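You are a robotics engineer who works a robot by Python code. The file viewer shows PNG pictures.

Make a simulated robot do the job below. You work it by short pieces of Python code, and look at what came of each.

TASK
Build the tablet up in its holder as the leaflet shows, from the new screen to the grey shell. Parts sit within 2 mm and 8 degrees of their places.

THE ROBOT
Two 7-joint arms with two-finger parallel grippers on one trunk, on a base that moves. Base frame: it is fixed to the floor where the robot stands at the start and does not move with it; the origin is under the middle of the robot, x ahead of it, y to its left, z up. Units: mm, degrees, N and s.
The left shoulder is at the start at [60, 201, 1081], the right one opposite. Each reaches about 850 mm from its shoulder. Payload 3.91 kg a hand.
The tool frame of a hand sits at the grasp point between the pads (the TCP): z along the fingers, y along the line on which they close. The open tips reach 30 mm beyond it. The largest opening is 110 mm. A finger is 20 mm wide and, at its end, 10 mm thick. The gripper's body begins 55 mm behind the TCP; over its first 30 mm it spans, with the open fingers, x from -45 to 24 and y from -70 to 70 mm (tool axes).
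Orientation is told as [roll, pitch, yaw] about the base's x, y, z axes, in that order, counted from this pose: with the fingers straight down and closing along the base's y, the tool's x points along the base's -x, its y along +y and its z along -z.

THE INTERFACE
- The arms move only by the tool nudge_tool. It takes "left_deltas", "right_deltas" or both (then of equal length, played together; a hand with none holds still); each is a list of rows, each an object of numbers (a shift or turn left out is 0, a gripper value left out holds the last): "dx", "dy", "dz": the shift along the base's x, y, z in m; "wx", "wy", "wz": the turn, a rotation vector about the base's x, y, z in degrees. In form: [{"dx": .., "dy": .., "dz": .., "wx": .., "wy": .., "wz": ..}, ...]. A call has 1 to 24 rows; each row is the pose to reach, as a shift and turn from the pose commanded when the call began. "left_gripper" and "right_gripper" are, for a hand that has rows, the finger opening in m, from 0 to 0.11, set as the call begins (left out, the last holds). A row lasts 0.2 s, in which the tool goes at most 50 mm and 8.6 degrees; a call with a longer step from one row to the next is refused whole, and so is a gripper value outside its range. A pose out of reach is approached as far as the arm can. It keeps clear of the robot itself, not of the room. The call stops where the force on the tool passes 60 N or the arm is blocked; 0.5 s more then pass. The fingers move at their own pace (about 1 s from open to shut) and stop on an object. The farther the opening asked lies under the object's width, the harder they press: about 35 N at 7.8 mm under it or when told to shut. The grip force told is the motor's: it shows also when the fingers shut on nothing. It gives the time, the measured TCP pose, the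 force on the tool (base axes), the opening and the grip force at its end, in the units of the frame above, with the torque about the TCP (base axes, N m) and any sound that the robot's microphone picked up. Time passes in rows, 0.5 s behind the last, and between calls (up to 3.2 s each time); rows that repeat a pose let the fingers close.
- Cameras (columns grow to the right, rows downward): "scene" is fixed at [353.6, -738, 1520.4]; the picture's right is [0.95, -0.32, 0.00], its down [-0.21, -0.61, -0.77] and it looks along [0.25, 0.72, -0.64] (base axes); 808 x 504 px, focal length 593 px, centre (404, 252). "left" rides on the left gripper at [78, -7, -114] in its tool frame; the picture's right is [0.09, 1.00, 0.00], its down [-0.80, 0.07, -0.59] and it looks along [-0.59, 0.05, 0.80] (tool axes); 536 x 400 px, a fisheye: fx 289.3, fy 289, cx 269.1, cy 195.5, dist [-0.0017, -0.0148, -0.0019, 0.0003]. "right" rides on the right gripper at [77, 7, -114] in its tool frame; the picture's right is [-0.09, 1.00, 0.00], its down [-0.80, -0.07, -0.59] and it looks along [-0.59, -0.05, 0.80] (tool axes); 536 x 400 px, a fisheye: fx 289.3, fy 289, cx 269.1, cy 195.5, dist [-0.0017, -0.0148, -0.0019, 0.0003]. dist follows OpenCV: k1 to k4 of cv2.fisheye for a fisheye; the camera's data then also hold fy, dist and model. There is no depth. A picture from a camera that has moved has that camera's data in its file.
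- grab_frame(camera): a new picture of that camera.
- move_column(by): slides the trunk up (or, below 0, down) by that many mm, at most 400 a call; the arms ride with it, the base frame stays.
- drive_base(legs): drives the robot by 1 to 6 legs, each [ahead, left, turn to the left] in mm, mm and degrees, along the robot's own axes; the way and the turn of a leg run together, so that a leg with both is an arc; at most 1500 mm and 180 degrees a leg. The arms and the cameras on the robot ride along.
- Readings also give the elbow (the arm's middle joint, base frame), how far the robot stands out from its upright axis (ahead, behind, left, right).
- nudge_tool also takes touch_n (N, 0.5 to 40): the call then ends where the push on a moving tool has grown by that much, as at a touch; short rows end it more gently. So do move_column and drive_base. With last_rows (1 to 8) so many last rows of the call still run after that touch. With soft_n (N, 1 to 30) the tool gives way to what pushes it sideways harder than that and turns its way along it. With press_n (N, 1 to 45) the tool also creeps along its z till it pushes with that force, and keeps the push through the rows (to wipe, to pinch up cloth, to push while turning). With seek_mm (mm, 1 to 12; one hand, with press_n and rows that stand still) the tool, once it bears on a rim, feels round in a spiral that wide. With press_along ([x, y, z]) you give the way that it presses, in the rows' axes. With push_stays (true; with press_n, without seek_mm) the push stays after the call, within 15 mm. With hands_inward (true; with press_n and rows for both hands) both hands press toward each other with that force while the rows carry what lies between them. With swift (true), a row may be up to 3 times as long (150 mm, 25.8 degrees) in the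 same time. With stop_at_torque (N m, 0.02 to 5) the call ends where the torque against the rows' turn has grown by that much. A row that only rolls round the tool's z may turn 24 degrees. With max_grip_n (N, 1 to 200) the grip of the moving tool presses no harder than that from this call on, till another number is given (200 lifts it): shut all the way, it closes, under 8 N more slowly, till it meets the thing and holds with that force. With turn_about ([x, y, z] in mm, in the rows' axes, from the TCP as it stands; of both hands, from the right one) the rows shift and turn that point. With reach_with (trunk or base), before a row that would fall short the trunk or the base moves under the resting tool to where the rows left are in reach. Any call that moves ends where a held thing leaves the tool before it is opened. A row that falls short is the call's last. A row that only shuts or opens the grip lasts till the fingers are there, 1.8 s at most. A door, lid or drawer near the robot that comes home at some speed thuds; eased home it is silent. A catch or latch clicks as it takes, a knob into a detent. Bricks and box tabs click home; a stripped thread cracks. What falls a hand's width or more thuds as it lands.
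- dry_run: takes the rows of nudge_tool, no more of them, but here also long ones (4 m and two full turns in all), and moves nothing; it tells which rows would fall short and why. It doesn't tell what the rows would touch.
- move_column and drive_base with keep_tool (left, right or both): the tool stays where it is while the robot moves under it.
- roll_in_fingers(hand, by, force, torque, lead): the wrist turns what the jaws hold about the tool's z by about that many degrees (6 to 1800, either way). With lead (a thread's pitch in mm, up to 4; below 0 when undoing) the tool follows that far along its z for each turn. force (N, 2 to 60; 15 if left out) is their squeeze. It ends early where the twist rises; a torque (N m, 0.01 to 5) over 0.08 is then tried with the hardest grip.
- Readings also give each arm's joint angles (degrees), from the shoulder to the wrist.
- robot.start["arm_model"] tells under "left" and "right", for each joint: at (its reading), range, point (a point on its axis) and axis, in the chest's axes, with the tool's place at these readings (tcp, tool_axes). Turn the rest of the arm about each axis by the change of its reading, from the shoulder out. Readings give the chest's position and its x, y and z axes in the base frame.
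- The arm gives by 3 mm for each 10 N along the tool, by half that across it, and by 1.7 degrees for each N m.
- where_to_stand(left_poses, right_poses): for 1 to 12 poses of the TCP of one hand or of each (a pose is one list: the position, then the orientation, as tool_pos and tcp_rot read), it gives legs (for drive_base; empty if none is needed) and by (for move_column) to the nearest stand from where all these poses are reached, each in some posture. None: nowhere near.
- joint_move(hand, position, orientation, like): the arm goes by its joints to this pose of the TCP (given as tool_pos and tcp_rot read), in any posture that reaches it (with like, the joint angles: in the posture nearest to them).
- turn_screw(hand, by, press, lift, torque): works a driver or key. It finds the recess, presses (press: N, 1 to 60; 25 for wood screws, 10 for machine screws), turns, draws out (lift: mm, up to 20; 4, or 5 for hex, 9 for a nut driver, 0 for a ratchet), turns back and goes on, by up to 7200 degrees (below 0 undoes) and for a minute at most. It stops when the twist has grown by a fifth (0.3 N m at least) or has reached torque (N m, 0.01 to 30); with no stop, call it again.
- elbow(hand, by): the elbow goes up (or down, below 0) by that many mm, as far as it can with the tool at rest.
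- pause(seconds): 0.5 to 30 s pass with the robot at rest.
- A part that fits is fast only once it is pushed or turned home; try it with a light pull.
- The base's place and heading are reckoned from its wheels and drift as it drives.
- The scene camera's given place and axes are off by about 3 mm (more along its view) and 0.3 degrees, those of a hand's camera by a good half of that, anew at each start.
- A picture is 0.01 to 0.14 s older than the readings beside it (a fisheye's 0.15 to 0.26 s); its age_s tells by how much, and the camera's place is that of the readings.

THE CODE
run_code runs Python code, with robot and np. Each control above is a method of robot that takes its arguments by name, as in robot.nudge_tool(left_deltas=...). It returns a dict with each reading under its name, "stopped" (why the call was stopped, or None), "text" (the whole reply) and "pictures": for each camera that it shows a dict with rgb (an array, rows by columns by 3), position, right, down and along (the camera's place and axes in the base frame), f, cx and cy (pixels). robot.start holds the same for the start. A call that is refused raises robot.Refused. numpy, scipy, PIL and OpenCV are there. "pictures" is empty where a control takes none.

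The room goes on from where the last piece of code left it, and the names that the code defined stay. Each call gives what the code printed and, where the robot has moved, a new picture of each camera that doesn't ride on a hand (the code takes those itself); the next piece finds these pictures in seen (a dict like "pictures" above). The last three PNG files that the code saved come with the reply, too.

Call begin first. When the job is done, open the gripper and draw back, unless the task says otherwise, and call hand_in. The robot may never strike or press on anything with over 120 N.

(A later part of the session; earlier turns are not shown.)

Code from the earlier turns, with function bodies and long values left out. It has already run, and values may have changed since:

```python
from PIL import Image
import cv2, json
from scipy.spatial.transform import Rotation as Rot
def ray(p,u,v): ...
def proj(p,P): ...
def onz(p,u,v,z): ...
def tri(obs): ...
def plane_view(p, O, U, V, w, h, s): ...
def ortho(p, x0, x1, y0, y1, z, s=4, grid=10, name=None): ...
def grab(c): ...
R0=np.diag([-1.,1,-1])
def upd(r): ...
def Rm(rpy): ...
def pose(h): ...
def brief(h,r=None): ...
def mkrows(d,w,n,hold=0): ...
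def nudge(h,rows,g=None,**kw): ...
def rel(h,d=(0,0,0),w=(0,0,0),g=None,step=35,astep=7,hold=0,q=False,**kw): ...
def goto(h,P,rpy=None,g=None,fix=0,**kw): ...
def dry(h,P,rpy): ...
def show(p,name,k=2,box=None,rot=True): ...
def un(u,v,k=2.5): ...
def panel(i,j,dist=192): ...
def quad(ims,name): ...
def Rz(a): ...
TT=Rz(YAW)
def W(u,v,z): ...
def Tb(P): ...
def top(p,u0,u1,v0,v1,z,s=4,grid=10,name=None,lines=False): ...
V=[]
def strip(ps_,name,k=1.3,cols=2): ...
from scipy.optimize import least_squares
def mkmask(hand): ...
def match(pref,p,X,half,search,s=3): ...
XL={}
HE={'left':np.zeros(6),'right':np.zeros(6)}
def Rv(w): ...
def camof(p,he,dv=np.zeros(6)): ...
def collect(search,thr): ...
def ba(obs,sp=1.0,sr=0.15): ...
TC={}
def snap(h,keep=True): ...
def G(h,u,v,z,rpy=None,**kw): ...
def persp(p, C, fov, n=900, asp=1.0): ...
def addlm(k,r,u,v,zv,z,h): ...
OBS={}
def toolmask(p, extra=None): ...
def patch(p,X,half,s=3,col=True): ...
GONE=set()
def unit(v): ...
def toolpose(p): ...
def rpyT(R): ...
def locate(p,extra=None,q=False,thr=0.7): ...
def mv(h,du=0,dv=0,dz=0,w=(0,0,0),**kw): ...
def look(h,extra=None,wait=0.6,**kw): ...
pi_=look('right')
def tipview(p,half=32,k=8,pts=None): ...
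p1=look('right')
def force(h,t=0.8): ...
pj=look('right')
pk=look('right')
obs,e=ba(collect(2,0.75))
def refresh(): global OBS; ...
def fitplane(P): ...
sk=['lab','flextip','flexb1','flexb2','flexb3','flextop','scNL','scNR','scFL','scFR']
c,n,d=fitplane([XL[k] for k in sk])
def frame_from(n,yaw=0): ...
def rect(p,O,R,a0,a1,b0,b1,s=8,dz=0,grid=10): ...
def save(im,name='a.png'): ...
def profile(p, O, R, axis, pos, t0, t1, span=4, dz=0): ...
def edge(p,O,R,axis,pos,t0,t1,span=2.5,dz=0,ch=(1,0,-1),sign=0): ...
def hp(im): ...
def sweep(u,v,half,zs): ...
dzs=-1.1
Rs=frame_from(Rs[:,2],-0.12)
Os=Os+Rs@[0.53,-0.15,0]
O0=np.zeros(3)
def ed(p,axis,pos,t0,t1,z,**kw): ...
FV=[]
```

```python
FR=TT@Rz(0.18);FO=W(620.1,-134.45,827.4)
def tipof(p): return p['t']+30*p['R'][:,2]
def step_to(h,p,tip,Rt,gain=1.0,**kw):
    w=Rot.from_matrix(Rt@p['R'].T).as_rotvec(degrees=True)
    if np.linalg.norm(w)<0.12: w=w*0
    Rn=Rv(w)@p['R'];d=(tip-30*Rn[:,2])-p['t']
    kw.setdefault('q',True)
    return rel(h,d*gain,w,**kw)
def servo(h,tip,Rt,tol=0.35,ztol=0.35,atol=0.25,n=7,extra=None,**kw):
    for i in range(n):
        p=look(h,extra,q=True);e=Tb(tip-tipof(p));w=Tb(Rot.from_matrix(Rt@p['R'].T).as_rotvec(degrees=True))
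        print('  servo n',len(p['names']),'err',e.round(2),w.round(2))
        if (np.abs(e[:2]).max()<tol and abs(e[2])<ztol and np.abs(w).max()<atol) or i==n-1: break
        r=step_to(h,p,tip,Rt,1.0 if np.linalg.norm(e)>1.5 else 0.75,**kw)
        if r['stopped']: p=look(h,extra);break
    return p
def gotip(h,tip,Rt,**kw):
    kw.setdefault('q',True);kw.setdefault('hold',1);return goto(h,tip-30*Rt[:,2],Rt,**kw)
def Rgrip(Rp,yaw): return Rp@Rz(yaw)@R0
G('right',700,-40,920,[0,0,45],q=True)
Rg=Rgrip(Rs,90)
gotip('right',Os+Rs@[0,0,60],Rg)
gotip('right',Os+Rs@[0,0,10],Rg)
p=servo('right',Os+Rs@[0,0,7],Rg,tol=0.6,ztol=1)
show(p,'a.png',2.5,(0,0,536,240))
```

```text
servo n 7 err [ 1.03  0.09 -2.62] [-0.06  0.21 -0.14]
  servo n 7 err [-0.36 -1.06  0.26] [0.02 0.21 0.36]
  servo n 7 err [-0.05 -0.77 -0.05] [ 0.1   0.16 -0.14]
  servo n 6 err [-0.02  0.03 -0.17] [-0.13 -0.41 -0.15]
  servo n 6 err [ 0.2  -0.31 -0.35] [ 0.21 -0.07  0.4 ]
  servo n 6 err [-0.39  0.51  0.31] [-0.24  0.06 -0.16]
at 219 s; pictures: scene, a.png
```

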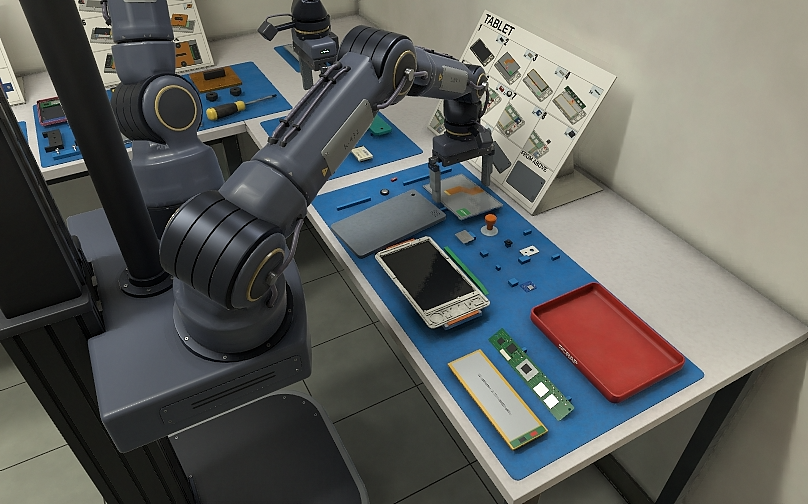

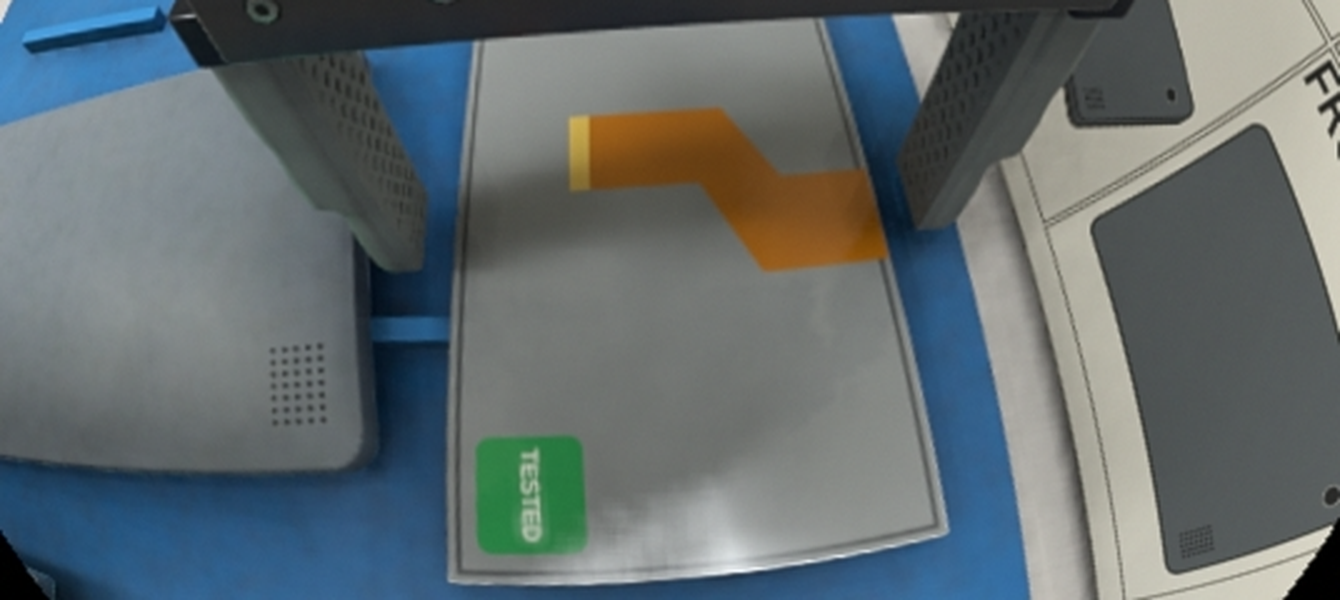

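```python
def step_to(h,p,tip,Rt,gain=1.0,amin=0.3,**kw):
    w=Rot.from_matrix(Rt@p['R'].T).as_rotvec(degrees=True)
    if np.abs(Tb(w)).max()<amin: w=w*0
    elif np.linalg.norm(w)<1: w=w*0.7
    Rn=Rv(w)@p['R'];d=(tip-30*Rn[:,2])-p['t']
    kw.setdefault('q',True)
    return rel(h,d*gain,w,**kw)
T_=Os+Rs@[0,0,-2.8]
step_to('right',p,T_,Rg,step=1.5,touch_n=4)
p=servo('right',T_,Rg,tol=0.6,ztol=0.25,atol=0.35,step=1.5,touch_n=4);pre=p
def grip(h,g,n=8,**kw):
    r=nudge(h,mkrows([0,0,0],[0,0,0],n),g,**kw);brief(h,r);return r
grip('right',90,max_grip_n=22)
force('right')
p=look('right');show(p,'a.png',2.5,(0,0,536,240))
```

```text
servo n 5 err [-0.13  0.34 -0.67] [-0.3   0.18 -0.13]
  servo n 5 err [-0.64  0.37  0.23] [ 0.25 -0.09 -0.15]
  servo n 5 err [ 0.7  -0.83  0.06] [ 0.23 -0.14 -0.14]
  servo n 5 err [ 0.1   0.19 -0.07] [ 0.22 -0.09 -0.12]
right pos [795.4, 189.8, 836.9] rot [-0.1, 4.8, 99.2] F [-0.5, 0.0, -0.2] T [-0.01, -0.02, -0.04] open 100.6 grip 20.1 stop None
   F(table) [-0.3  0.4  0.6] T [ 0.01 -0.01  0.02] open 100.6 grip 20.0
right n 5 ok 5 tip [816.41  56.67 808.38] rpy [-0.09  4.71 90.04] read tip [815.7  56.3 807. ] dv [ 0.6 -0.3  0.7]
at 230 s; pictures: scene, a.png
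```

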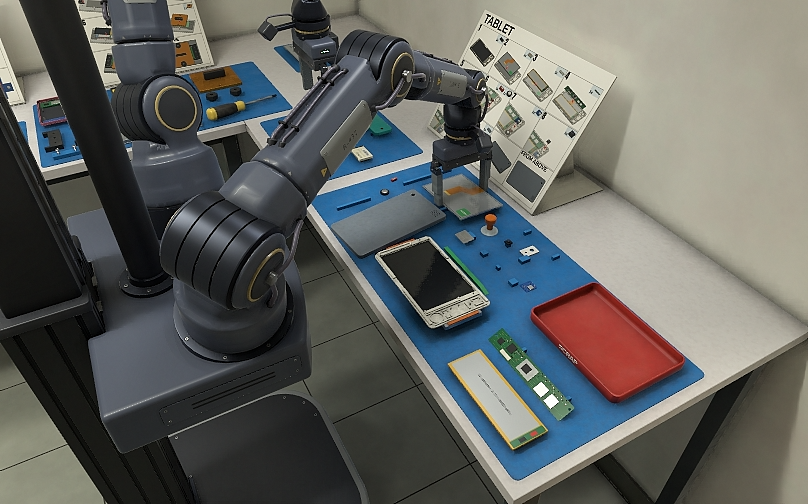

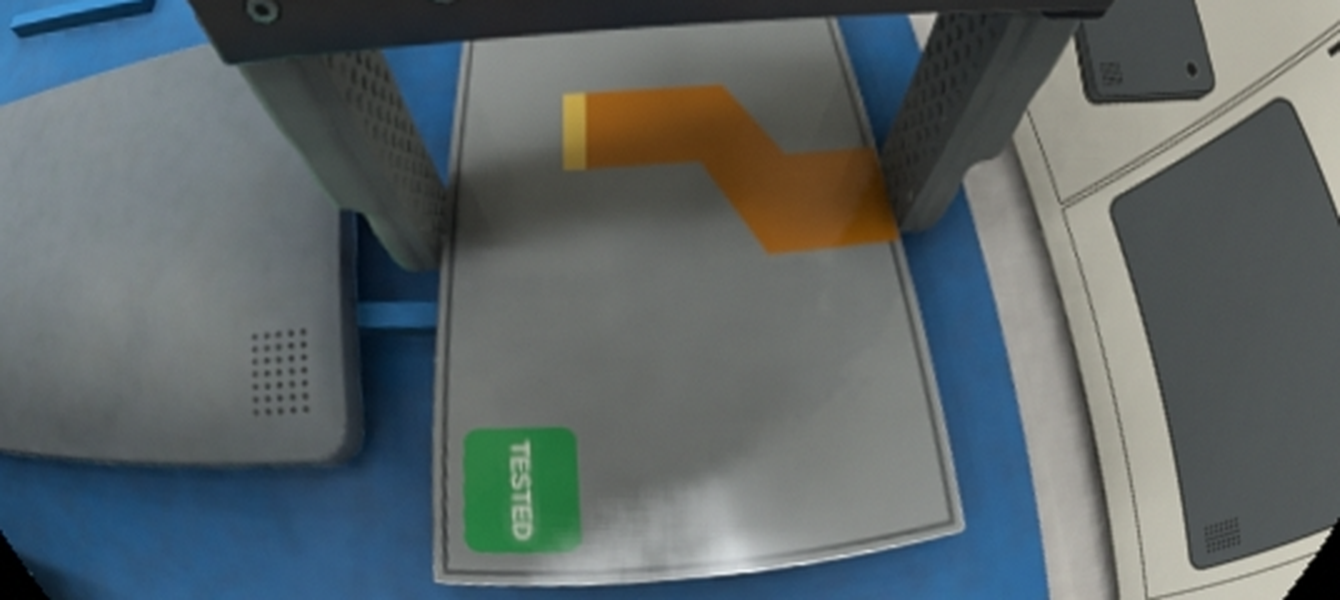

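```python
def ppatch(p,O,R,loc,half,s=4):
    ha,hb=(half,half) if np.isscalar(half) else half
    A_,B_=np.meshgrid(np.arange(-int(ha*s),int(ha*s)+1)/s,np.arange(-int(hb*s),int(hb*s)+1)/s,indexing='ij')
    P=O+(np.array(loc,float)+np.stack([A_,B_,A_*0],-1))@R.T
    uv=proj(p,P).astype(np.float32)
    inside=(uv[...,1]>0.5).all() and (uv[...,1]<215).all()
    return cv2.remap(p['rgb'],uv[...,0],uv[...,1],cv2.INTER_CUBIC,borderMode=cv2.BORDER_REPLICATE).astype(np.float32),inside
def partpose(p,part,O,R,prior=(1.5,1.5,.5,1,1,2),q=False,thr=0.6,search=(3,1.2)):
    x=np.zeros(6);s=4
    for se in search:
        O1=O+R@x[:3];R1=R@Rv(x[3:]);L=[];uv=[];sc=[]
        for loc,half in part['marks']:
            t,ok=ppatch(part['ref'],part['O'],part['R'],loc,half)
            im,_=ppatch(p,O1,R1,loc,np.array(half)*np.ones(2)+se)
            r=cv2.matchTemplate(im,t,cv2.TM_CCOEFF_NORMED);j,i=np.unravel_index(r.argmax(),r.shape);sc.append(round(float(r[j,i]),2))
            if i in(0,r.shape[1]-1) or j in(0,r.shape[0]-1) or r[j,i]<thr: continue
            dx=(r[j,i-1]-r[j,i+1])/(2*(r[j,i-1]-2*r[j,i]+r[j,i+1])); dy=(r[j-1,i]-r[j+1,i])/(2*(r[j-1,i]-2*r[j,i]+r[j+1,i]))
            sh=np.array([j+dy-(r.shape[0]-1)/2,i+dx-(r.shape[1]-1)/2,0])/s
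            L.append(loc);uv.append(proj(p,O1+R1@(np.array(loc)+sh)))
        if not L: print('partpose: no match',sc);return O,R
        L=np.array(L,float);uv=np.array(uv)
        f=lambda x:np.r_[((proj(p,O+R@x[:3]+L@(R@Rv(x[3:])).T)-uv)/0.2).ravel(),x/prior]
        x=least_squares(f,x,loss='soft_l1',f_scale=2).x
    if not q: print('  part shift',x.round(2),'scores',sc,'res',np.round(np.linalg.norm((f(x)[:-6]*0.2).reshape(-1,2),axis=1),2))
    return O+R@x[:3],R@Rv(x[3:])
def inhand(p,part,**kw):
    # updates the part's pose in the tool frame
    O=p['t']+p['R']@part['o'];R=p['R']@part['r']
    O,R=partpose(p,part,O,R,**kw)
    part['o']=p['R'].T@(O-p['t']);part['r']=p['R'].T@R
    if not kw.get('q'): print('  in tool',part['o'].round(2),'part at',Tb(O).round(2),Rot.from_matrix(TT.T@R).as_euler('xyz',degrees=True).round(2))
    return O,R
def mkpart(p,O,R,marks,box):
    return dict(ref=p,O=O,R=R,marks=marks,o=p['R'].T@(O-p['t']),r=p['R'].T@R,box=box)
def pbox(part,m=1.5):
    a,b,t=part['box'];return np.array([part['o']+part['r']@[sa*(a+m),sb*(b+m),z] for sa in(-1,-.5,0,.5,1) for sb in(-1,-.5,0,.5,1) for z in(1,-t)])
scr=mkpart(pre,Os,Rs,[((-20,23,0),(6,13)),((16,33,0),5),((21,-12,0),5),((28,12,0),4),((9,12,0),4),((-33,-58,0),(13,13)),((-47,-74,0),2.6),((47,-74,0),2.6)],(50.5,77.8,2.6))
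GONE|=set(sk)
mv('right',0,0,12,step=2);force('right')
p=look('right',pbox(scr));inhand(p,scr)
mv('right',0,0,60,step=8)
p=look('right',pbox(scr));inhand(p,scr);force('right');show(p,'a.png',2.5,(0,0,536,240))
```

```text
F(table) [ 0.3 -0.  -0.7] T [ 0.03 -0.02 -0.01] open 100.6 grip 20.0
locate: too few 1
  part shift [-0.67  0.2  -0.01 -0.28  0.04  0.03] scores [0.99, 1.0, 1.0, 0.99, 0.99, 0.98, 0.97, 1.0] res [0.01 0.07 0.03 0.08 0.01 0.08 0.05 0.02]
  in tool [-0.39  0.58 27.26] part at [816.27  57.11 823.29] [-4.91 -0.18 -0.09]
locate: too few 0
  part shift [ 0.   -0.01  0.01 -0.01 -0.02 -0.  ] scores [0.99, 0.99, 1.0, 0.99, 0.99, 0.98, 0.97, 0.99] res [0.02 0.1  0.04 0.19 0.05 0.09 0.06 0.02]
  in tool [-0.38  0.58 27.25] part at [816.24  57.19 883.38] [-4.93 -0.21 -0.21]
   F(table) [ 0.4  0.2 -1.7] T [-0.   -0.02  0.  ] open 100.6 grip 20.0
at 236 s; pictures: scene, a.png
```

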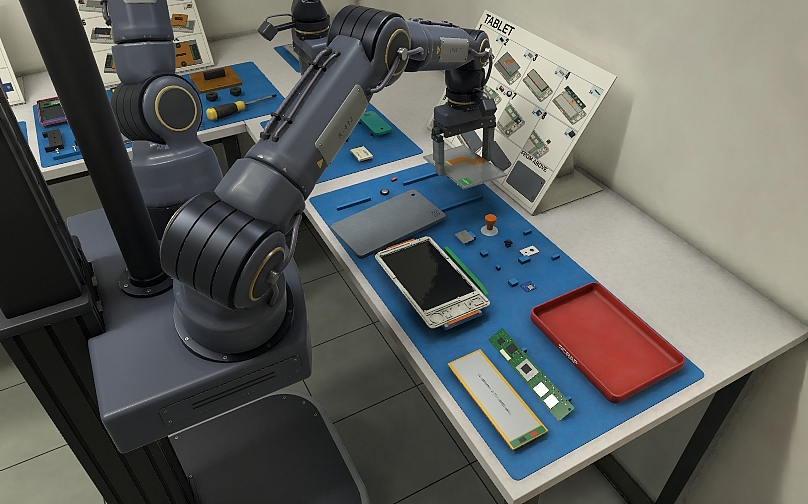

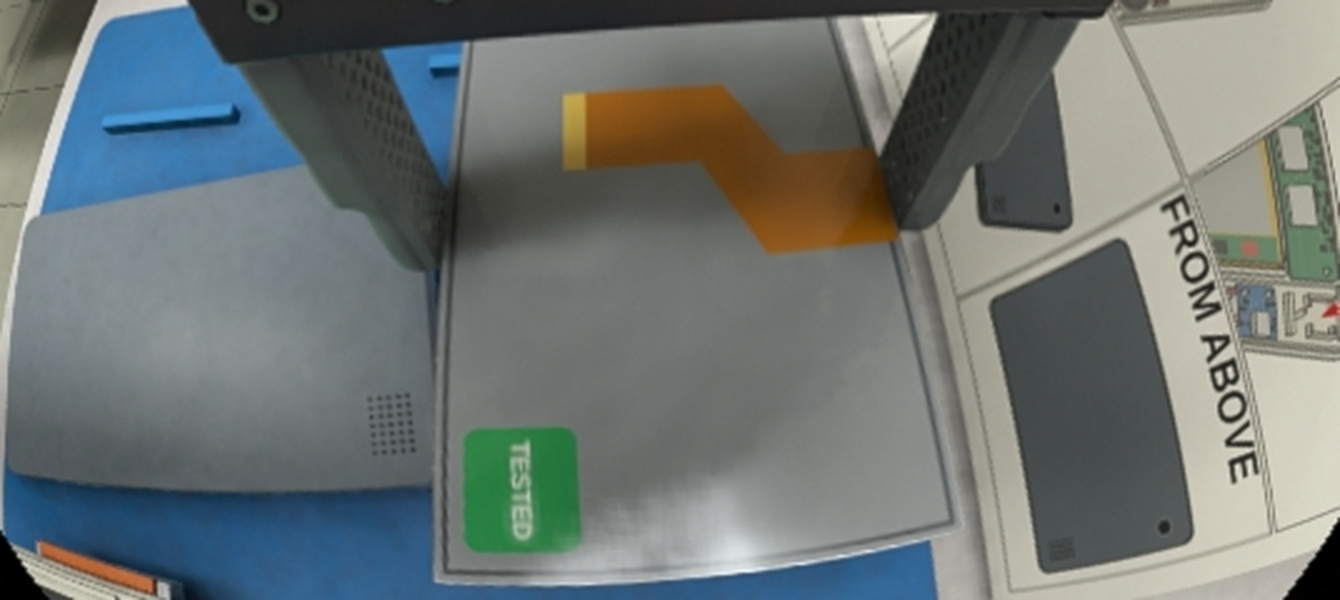

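```python
def toolfor(part,O,R):
    Rt=R@part['r'].T;t=O-Rt@part['o'];return t+30*Rt[:,2],Rt
mv('right',0,0,15)
SO=FO+[0,0,2.6]
tip,Rt=toolfor(scr,SO+[0,0,65],FR);gotip('right',tip,Rt,step=25)
tip,Rt=toolfor(scr,SO+[0,0,12],FR);gotip('right',tip,Rt,step=12)
G('left',620,170,960,[0,0,-90],q=True)
G('left',620,25,885,[0,-25,-90])
pL=look('left');p=look('right',pbox(scr));O,R=inhand(p,scr);print(p['names'],pL['names'])
show(p,'a.png',2.5,(0,0,536,240));show(pL,'b.png',2.5,(0,0,536,240))
```

```text
left pos [607.8, 123.4, 886.1] rot [0.3, -24.6, -80.7] F [-0.4, 0.5, 0.1] T [0.0, -0.04, 0.01] open 109.9 grip 0.1 stop None
left n 3 ok 3 tip [619.3   13.19 857.55] rpy [  0.44 -24.66 -90.1 ] read tip [620.1  11.3 858.8] dv [ 1.5  0.5 -1.1]
right n 9 ok 8 tip [ 622.44 -135.21  837.86] rpy [-0.13  0.04 90.15] read tip [ 620.6 -135.9  837.9] dv [ 0.5 -0.6  1.2]
  part shift [-0.03 -0.12  0.04 -0.01  0.06  0.04] scores [0.96, 0.98, 0.87, 0.95, 0.87, 0.67, 0.68, 0.98] res [0.17 0.19 1.51 0.37 0.4  0.28 0.2  0.07]
  in tool [-0.26  0.6  27.21] part at [ 621.83 -134.95  840.65] [-0.12 -0.12  0.09]
['brk', 'brk2', 'brkFL', 'blue', 'cam', 'b1', 'b2', 'b3', 'b4'] ['hole', 'gFL', 'gNL']
at 247 s; pictures: scene, a.png, b.png
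```

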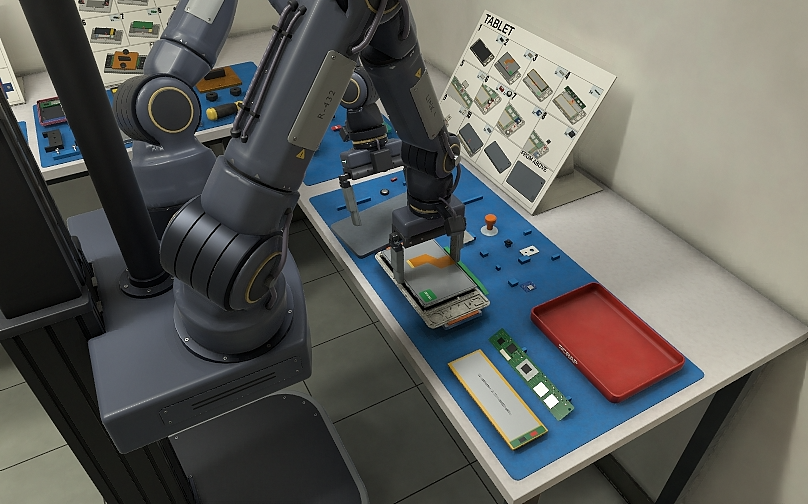

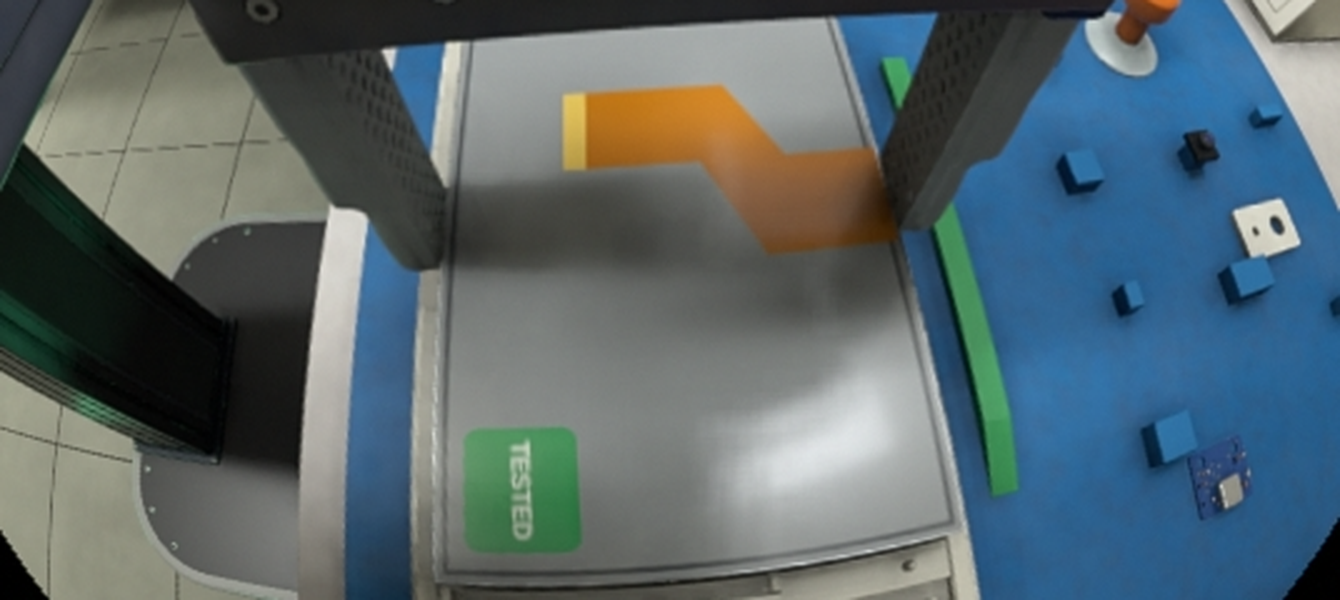

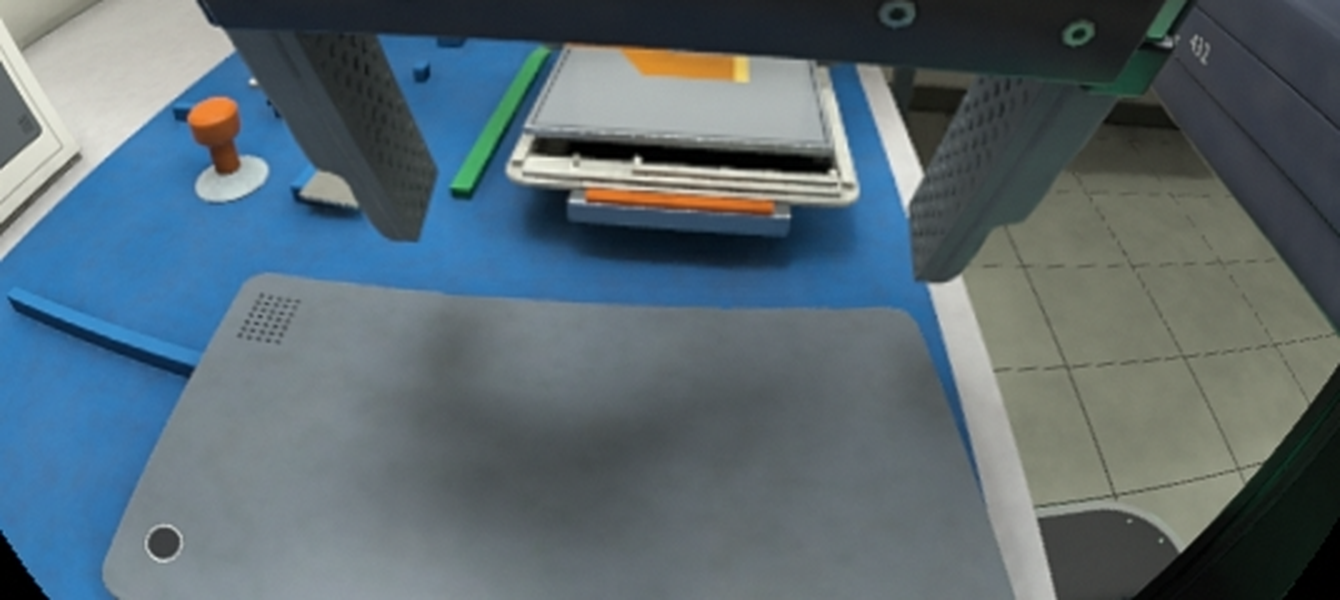

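```python
scr['o']=np.array([-0.36,0.58,27.25])
tip,Rt=toolfor(scr,SO+[0,0,5],FR)
step_to('right',p,tip,Rt,step=2,touch_n=3)
p=servo('right',tip,Rt,tol=0.3,ztol=0.6,atol=0.3,extra=pbox(scr),step=1.5,touch_n=3)
def chk(p):
    O=p['t']+p['R']@scr['o'];R=p['R']@scr['r']
    print('screen',(FR.T@(O-FO)).round(2),Rot.from_matrix(FR.T@R).as_euler('xyz',degrees=True).round(2))
    print('frame outer near/far',[(edge(p,FO,FR,0,-57.2,t,t+12,dz=1.2),edge(p,FO,FR,0,57.2,t,t+12,dz=1.2)) for t in(-75,-50,-30)])
    return O,R
chk(p)
save(np.hstack([rect(p,FO,FR,-66,66,-88,0,8,dz=2.6),rect(FV[2],FO,FR,-66,66,-88,0,8,dz=2.6)]))
pL=look('left');save(persp(pL,W(620,-58,830),135,1300,0.35),'b.png')
```

```text
servo n 7 err [ 0.21 -0.74  0.1 ] [ 0.01 -0.14 -0.11]
  servo n 7 err [ 0.19 -0.76  0.23] [ 0.03 -0.14 -0.1 ]
  servo n 7 err [-0.26 -0.24 -0.03] [-0.06 -0.13 -0.03]
screen [0.27 0.24 7.63] [0.06 0.13 0.03]
frame outer near/far [(-57.6, 57.65), (-57.59, 57.68), (-57.66, 57.58)]
left n 3 ok 2 tip [618.63  13.08 857.41] rpy [  0.37 -24.67 -90.06] read tip [619.3  11.5 857.5] dv [ 1.3  0.6 -0.7]
at 251 s; pictures: scene, a.png, b.png
```

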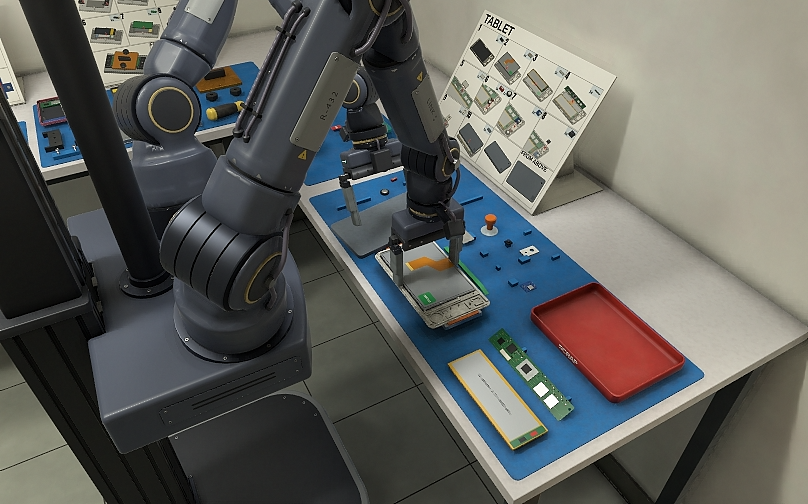

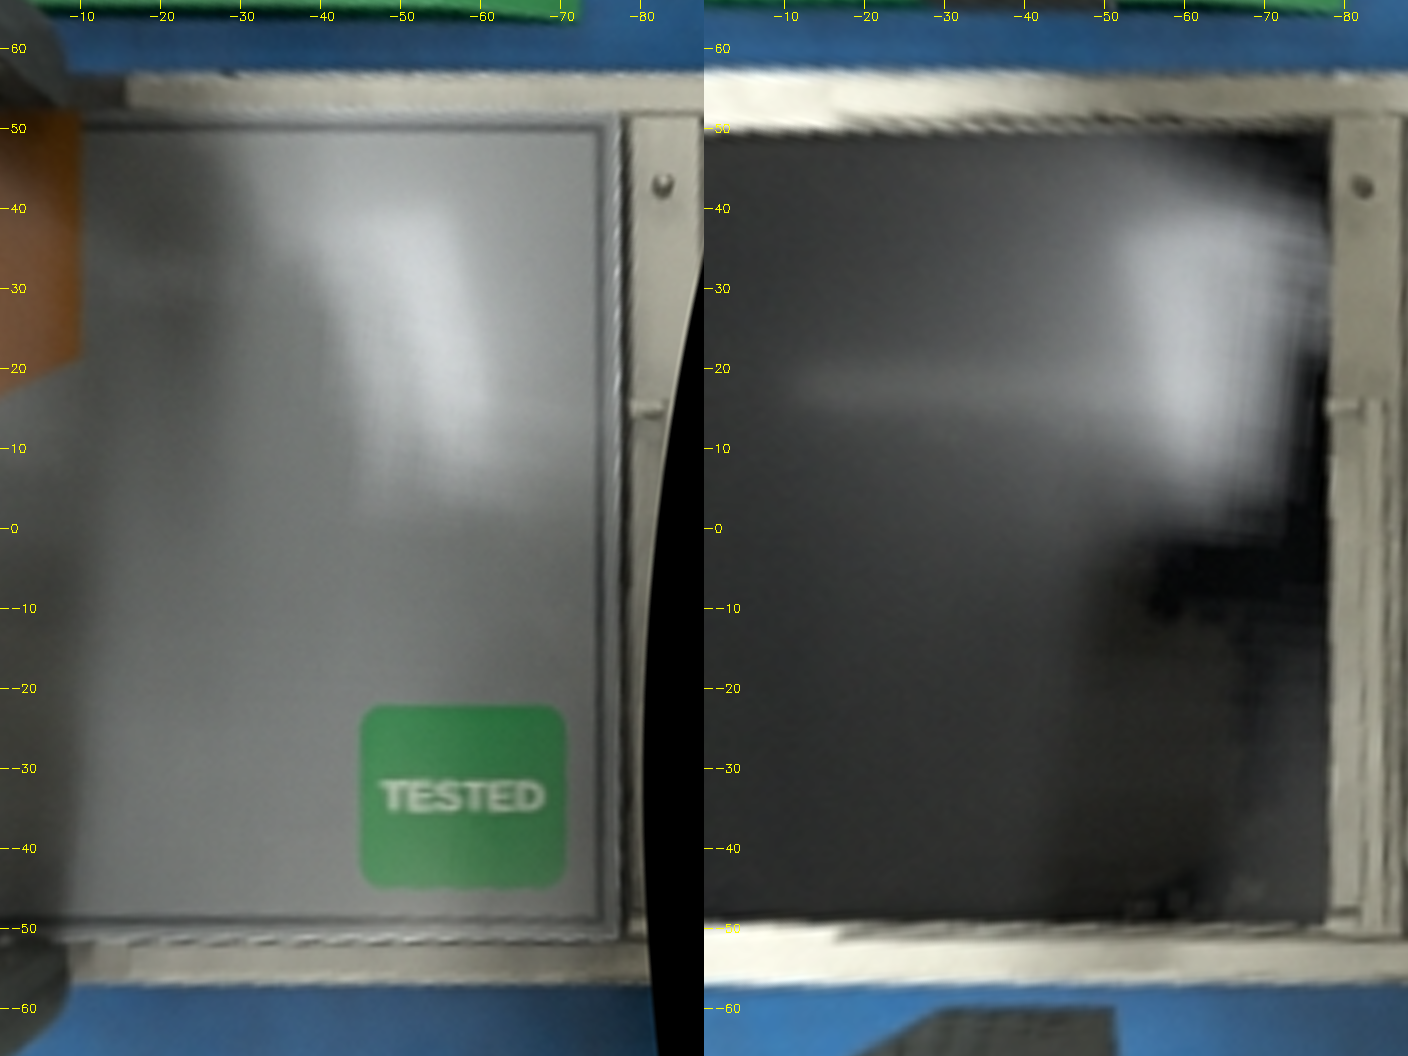

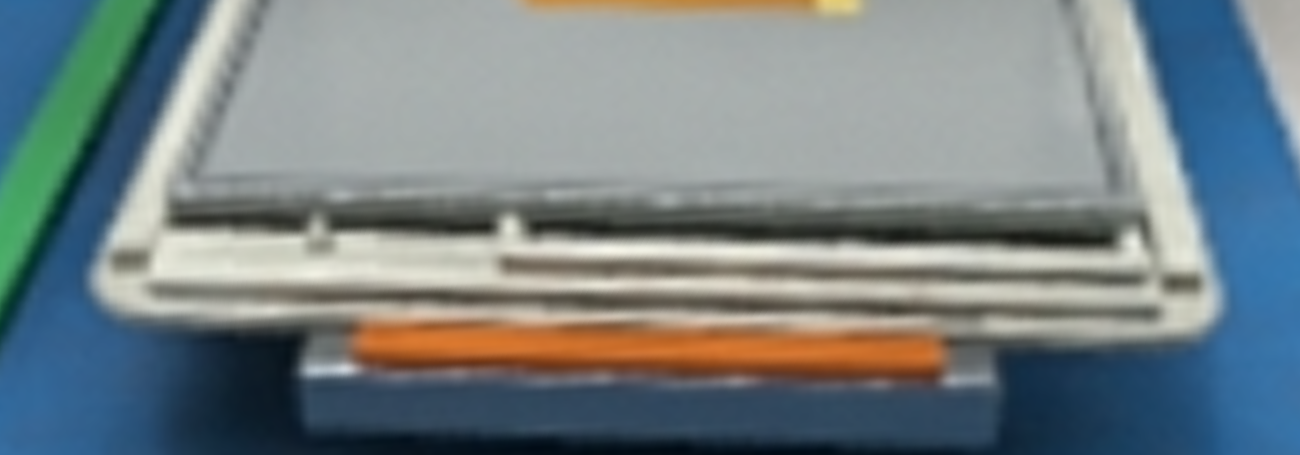

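```python
mv('right',-0.2,-0.2,-2.5,step=0.6,touch_n=2.5,q=False);force('right')
p=look('right',pbox(scr),wait=0);chk(p);inhand(p,dict(scr))
mv('right',0,0,-4.5,step=0.6,touch_n=2.5,q=False);force('right')
p=look('right',pbox(scr),wait=0);chk(p);inhand(p,dict(scr))
save(rect(p,FO,FR,-66,66,-88,30,8,dz=2.6))
pL=look('left');save(persp(pL,W(620,-58,830),135,1300,0.35),'b.png')
```

```text
right pos [634.2, -33.1, 858.6] rot [0.2, -0.2, 99.7] F [-0.8, 0.5, 0.5] T [0.02, 0.04, 0.03] open 100.6 grip 20.1 stop None
   F(table) [-1.6 -0.4 -0.1] T [ 0.    0.01 -0.01] open 100.6 grip 19.4
right n 7 ok 6 tip [ 621.07 -135.08  829.95] rpy [ 0.17 -0.24 90.35] read tip [ 620.4 -135.1  828.7] dv [-0.5 -0.2 -0.3]
screen [ 0.39 -0.28  5.3 ] [0.15 0.17 0.11]
frame outer near/far [(-57.58, 57.57), (-57.67, 57.61), (-57.72, 57.51)]
  part shift [-0.05 -0.09  0.02  0.2  -0.13 -0.01] scores [0.95, 0.98, 0.87, 0.94, 0.86, 0.74, 0.68, 0.98] res [0.18 0.27 1.81 0.32 0.36 0.28 0.19 0.05]
  in tool [-0.27  0.63 27.23] part at [ 620.45 -134.83  832.72] [0.35 0.04 0.29]
right pos [633.1, -34.1, 858.5] rot [0.1, -0.2, 99.7] F [-0.3, 0.2, -0.5] T [0.02, -0.01, 0.02] open 100.6 grip 20.0 stop stopped in row 4 (right hand): the force on the tool changed by as much as was asked; the commanded pose now lies on the row's line, as far along as the tool got
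   F(table) [-0.1 -0.1 -0.6] T [0.01 0.01 0.04] open 100.6 grip 19.9
right n 7 ok 6 tip [ 620.02 -135.36  829.39] rpy [ 0.15 -0.13 90.3 ] read tip [ 619.2 -135.9  828.6] dv [-0.1 -0.5  0.3]
screen [-0.65 -0.55  4.74] [0.04 0.16 0.06]
frame outer near/far [(-57.85, 57.6), (-57.9, 57.65), (-57.9, 57.57)]
  part shift [-0.04 -0.09  0.01  0.2  -0.14 -0.01] scores [0.95, 0.98, 0.87, 0.95, 0.87, 0.74, 0.66, 0.98] res [0.19 0.24 1.64 0.29 0.37 0.26 0.19 0.06]
  in tool [-0.27  0.62 27.24] part at [ 619.41 -135.09  832.15] [0.24 0.01 0.22]
left n 3 ok 2 tip [619.05  12.89 857.13] rpy [  0.34 -24.68 -89.99] read tip [619.3  11.5 857.5] dv [ 0.6  0.4 -1. ]
at 256 s; pictures: scene, a.png, b.png
```

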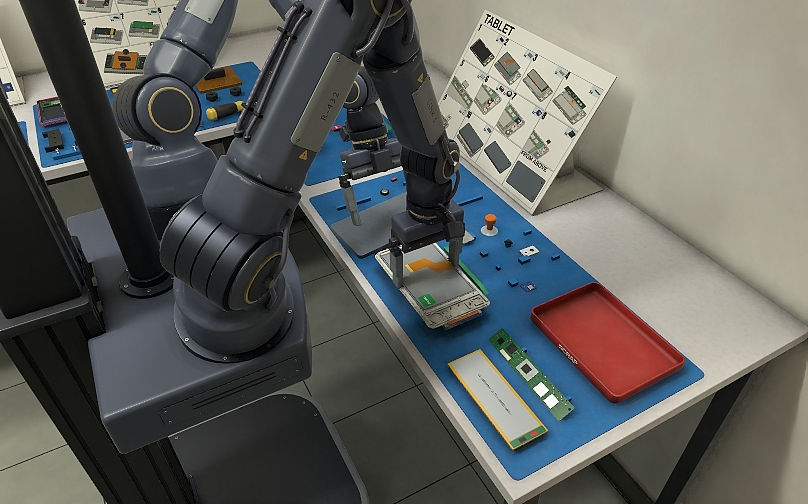

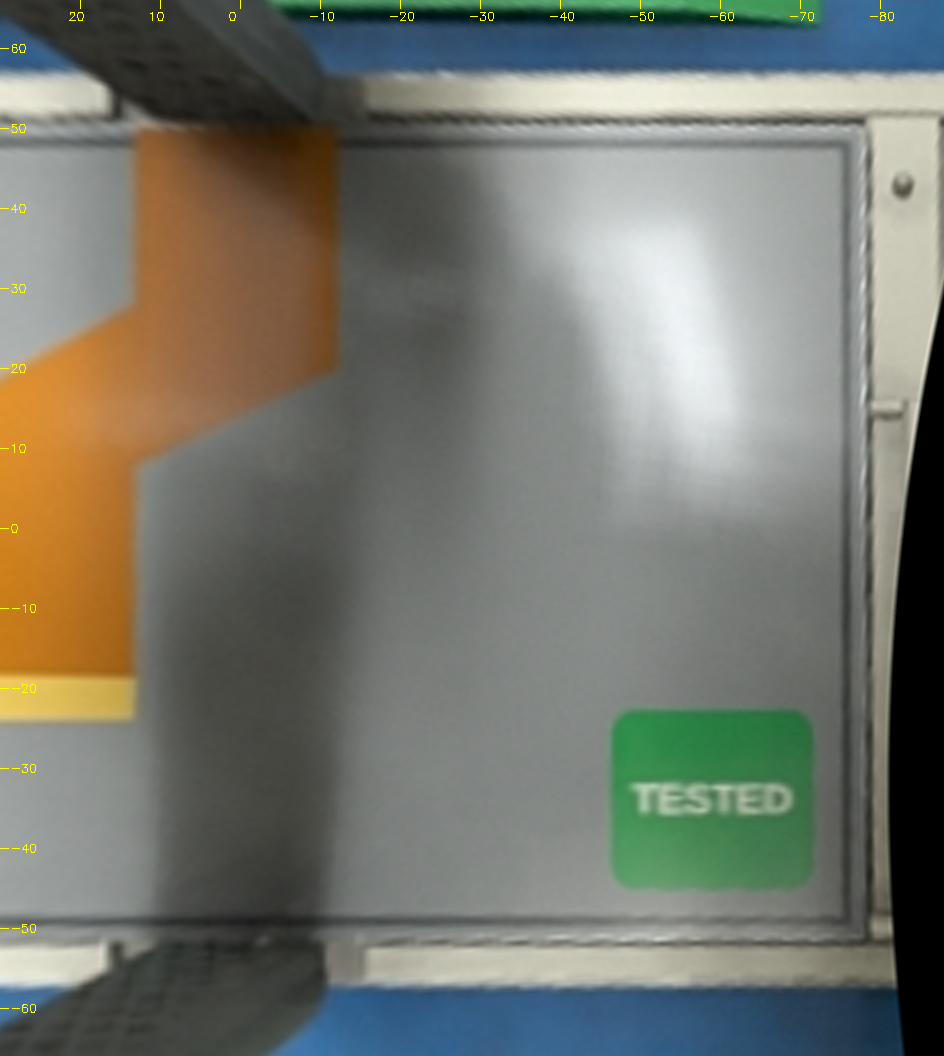

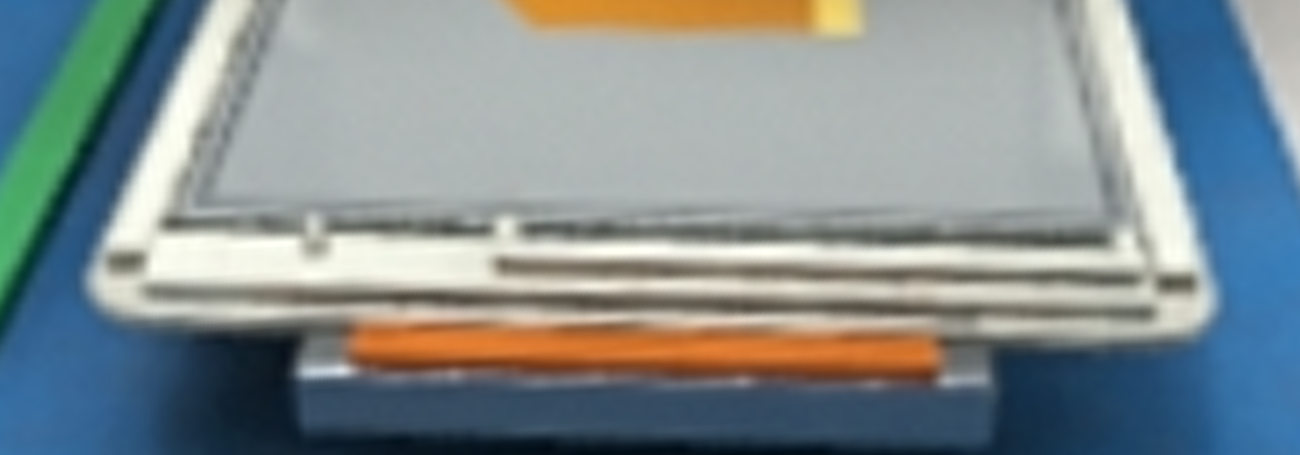

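```python
mv('right',0.55,0.5,-0.3,step=0.6);force('right')
p=look('right',pbox(scr),wait=0);chk(p)
mv('right',0,0,-3.5,step=0.5,touch_n=4,q=False);force('right')
p=look('right',pbox(scr),wait=0);chk(p);inhand(p,dict(scr))
pL=look('left');save(persp(pL,W(620,-58,830),135,1300,0.35),'b.png')
```

```text
F(table) [-2.2 -0.9  1.1] T [-0.02 -0.06  0.03] open 100.6 grip 19.6
right n 7 ok 6 tip [ 621.22 -135.49  828.8 ] rpy [ 0.07 -0.1  90.41] read tip [ 621.1 -136.2  828.4] dv [-1.1 -0.1  0.4]
screen [ 0.54 -0.69  4.15] [0.02 0.08 0.17]
frame outer near/far [(-57.31, 57.77), (-57.42, 57.73), (-57.49, 57.61)]
right pos [634.8, -34.4, 858.5] rot [0.1, -0.2, 99.7] F [-0.6, 0.9, -0.9] T [-0.05, -0.02, 0.03] open 100.6 grip 19.9 stop stopped in row 5 (right hand): the force on the tool changed by as much as was asked; the commanded pose now lies on the row's line, as far along as the tool got
   F(table) [-1.3 -0.2 -1.6] T [-0.02 -0.01  0.02] open 100.6 grip 19.7
right n 7 ok 6 tip [ 620.98 -135.2   829.48] rpy [ 0.24 -0.09 90.3 ] read tip [ 621.1 -136.3  828.7] dv [-0.1 -0.8  0.4]
screen [ 0.3  -0.4   4.83] [-0.    0.25  0.06]
frame outer near/far [(-57.82, 57.55), (-57.88, 57.54), (-57.91, 57.51)]
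  part shift [-0.04 -0.1   0.03  0.15 -0.11 -0.01] scores [0.95, 0.98, 0.89, 0.94, 0.87, 0.67, 0.67, 0.98] res [0.2  0.27 1.62 0.27 0.33 0.27 0.19 0.06]
  in tool [-0.26  0.62 27.22] part at [ 620.36 -134.95  832.26] [0.15 0.14 0.24]
left n 3 ok 2 tip [619.07  12.8  857.08] rpy [  0.34 -24.68 -89.99] read tip [619.2  11.4 857.5] dv [ 0.6  0.3 -1.1]
at 260 s; pictures: scene, b.png
```

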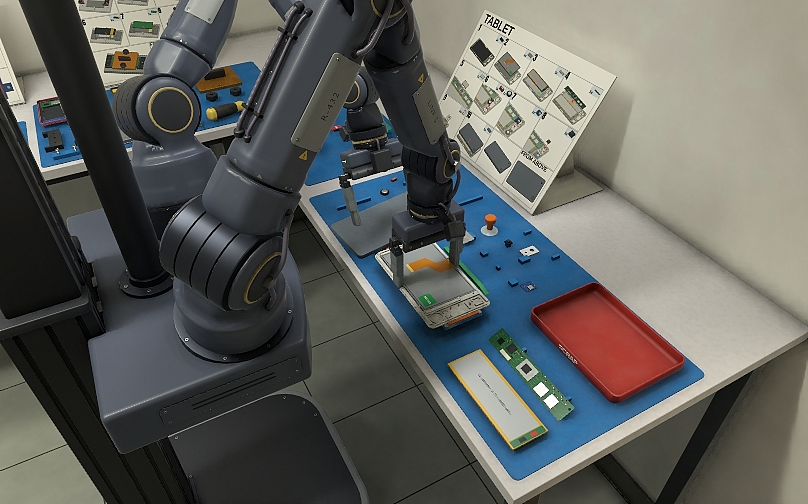

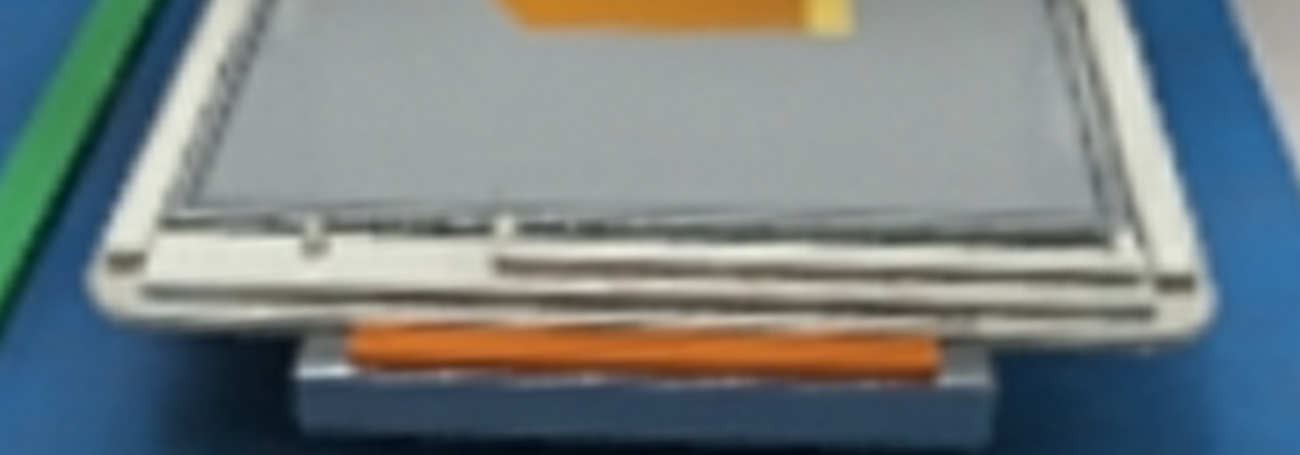

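```python
for i in range(2):
    mv('right',0,0,-1.3,step=0.5);force('right')
    p=look('right',pbox(scr),wait=0);chk(p);inhand(p,dict(scr))
pL=look('left');save(persp(pL,W(620,-58,830),135,1300,0.35),'b.png')
save(rect(p,FO,FR,-66,66,-88,30,8,dz=3.5))
```

```text
F(table) [-2.8  0.3  4.1] T [-0.03 -0.07 -0.01] open 100.6 grip 19.5
right n 7 ok 6 tip [ 621.13 -134.95  829.02] rpy [ 0.07 -0.17 90.38] read tip [ 621.1 -135.8  828.3] dv [-0.2  0.4  0.9]
screen [ 0.46 -0.16  4.37] [0.08 0.07 0.14]
frame outer near/far [(-57.56, 57.68), (-57.69, 57.68), (-57.72, 57.63)]
  part shift [-0.04 -0.09  0.01  0.15 -0.12 -0.01] scores [0.96, 0.98, 0.89, 0.94, 0.87, 0.74, 0.68, 0.98] res [0.19 0.26 1.5  0.3  0.33 0.28 0.19 0.06]
  in tool [-0.27  0.62 27.24] part at [ 620.51 -134.7   831.79] [ 0.23 -0.04  0.32]
   F(table) [-3.2  0.8  7.9] T [-0.09 -0.05  0.01] open 100.6 grip 19.9
right n 7 ok 6 tip [ 621.14 -134.93  829.  ] rpy [ 0.07 -0.16 90.38] read tip [ 621.1 -135.8  828.2] dv [-0.2  0.5  0.9]
screen [ 0.46 -0.13  4.35] [0.08 0.07 0.14]
frame outer near/far [(-57.57, 57.71), (-57.64, 57.71), (-57.71, 57.64)]
  part shift [-0.04 -0.09  0.03  0.14 -0.12 -0.01] scores [0.96, 0.98, 0.89, 0.95, 0.87, 0.67, 0.67, 0.97] res [0.18 0.26 1.44 0.28 0.36 0.26 0.17 0.05]
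  in tool [-0.27  0.62 27.22] part at [ 620.52 -134.67  831.78] [ 0.22 -0.04  0.31]
left n 3 ok 2 tip [618.93  13.   857.07] rpy [  0.36 -24.68 -90.01] read tip [619.1  11.6 857.6] dv [ 0.6  0.4 -1.2]
at 264 s; pictures: scene, b.png, a.png
```

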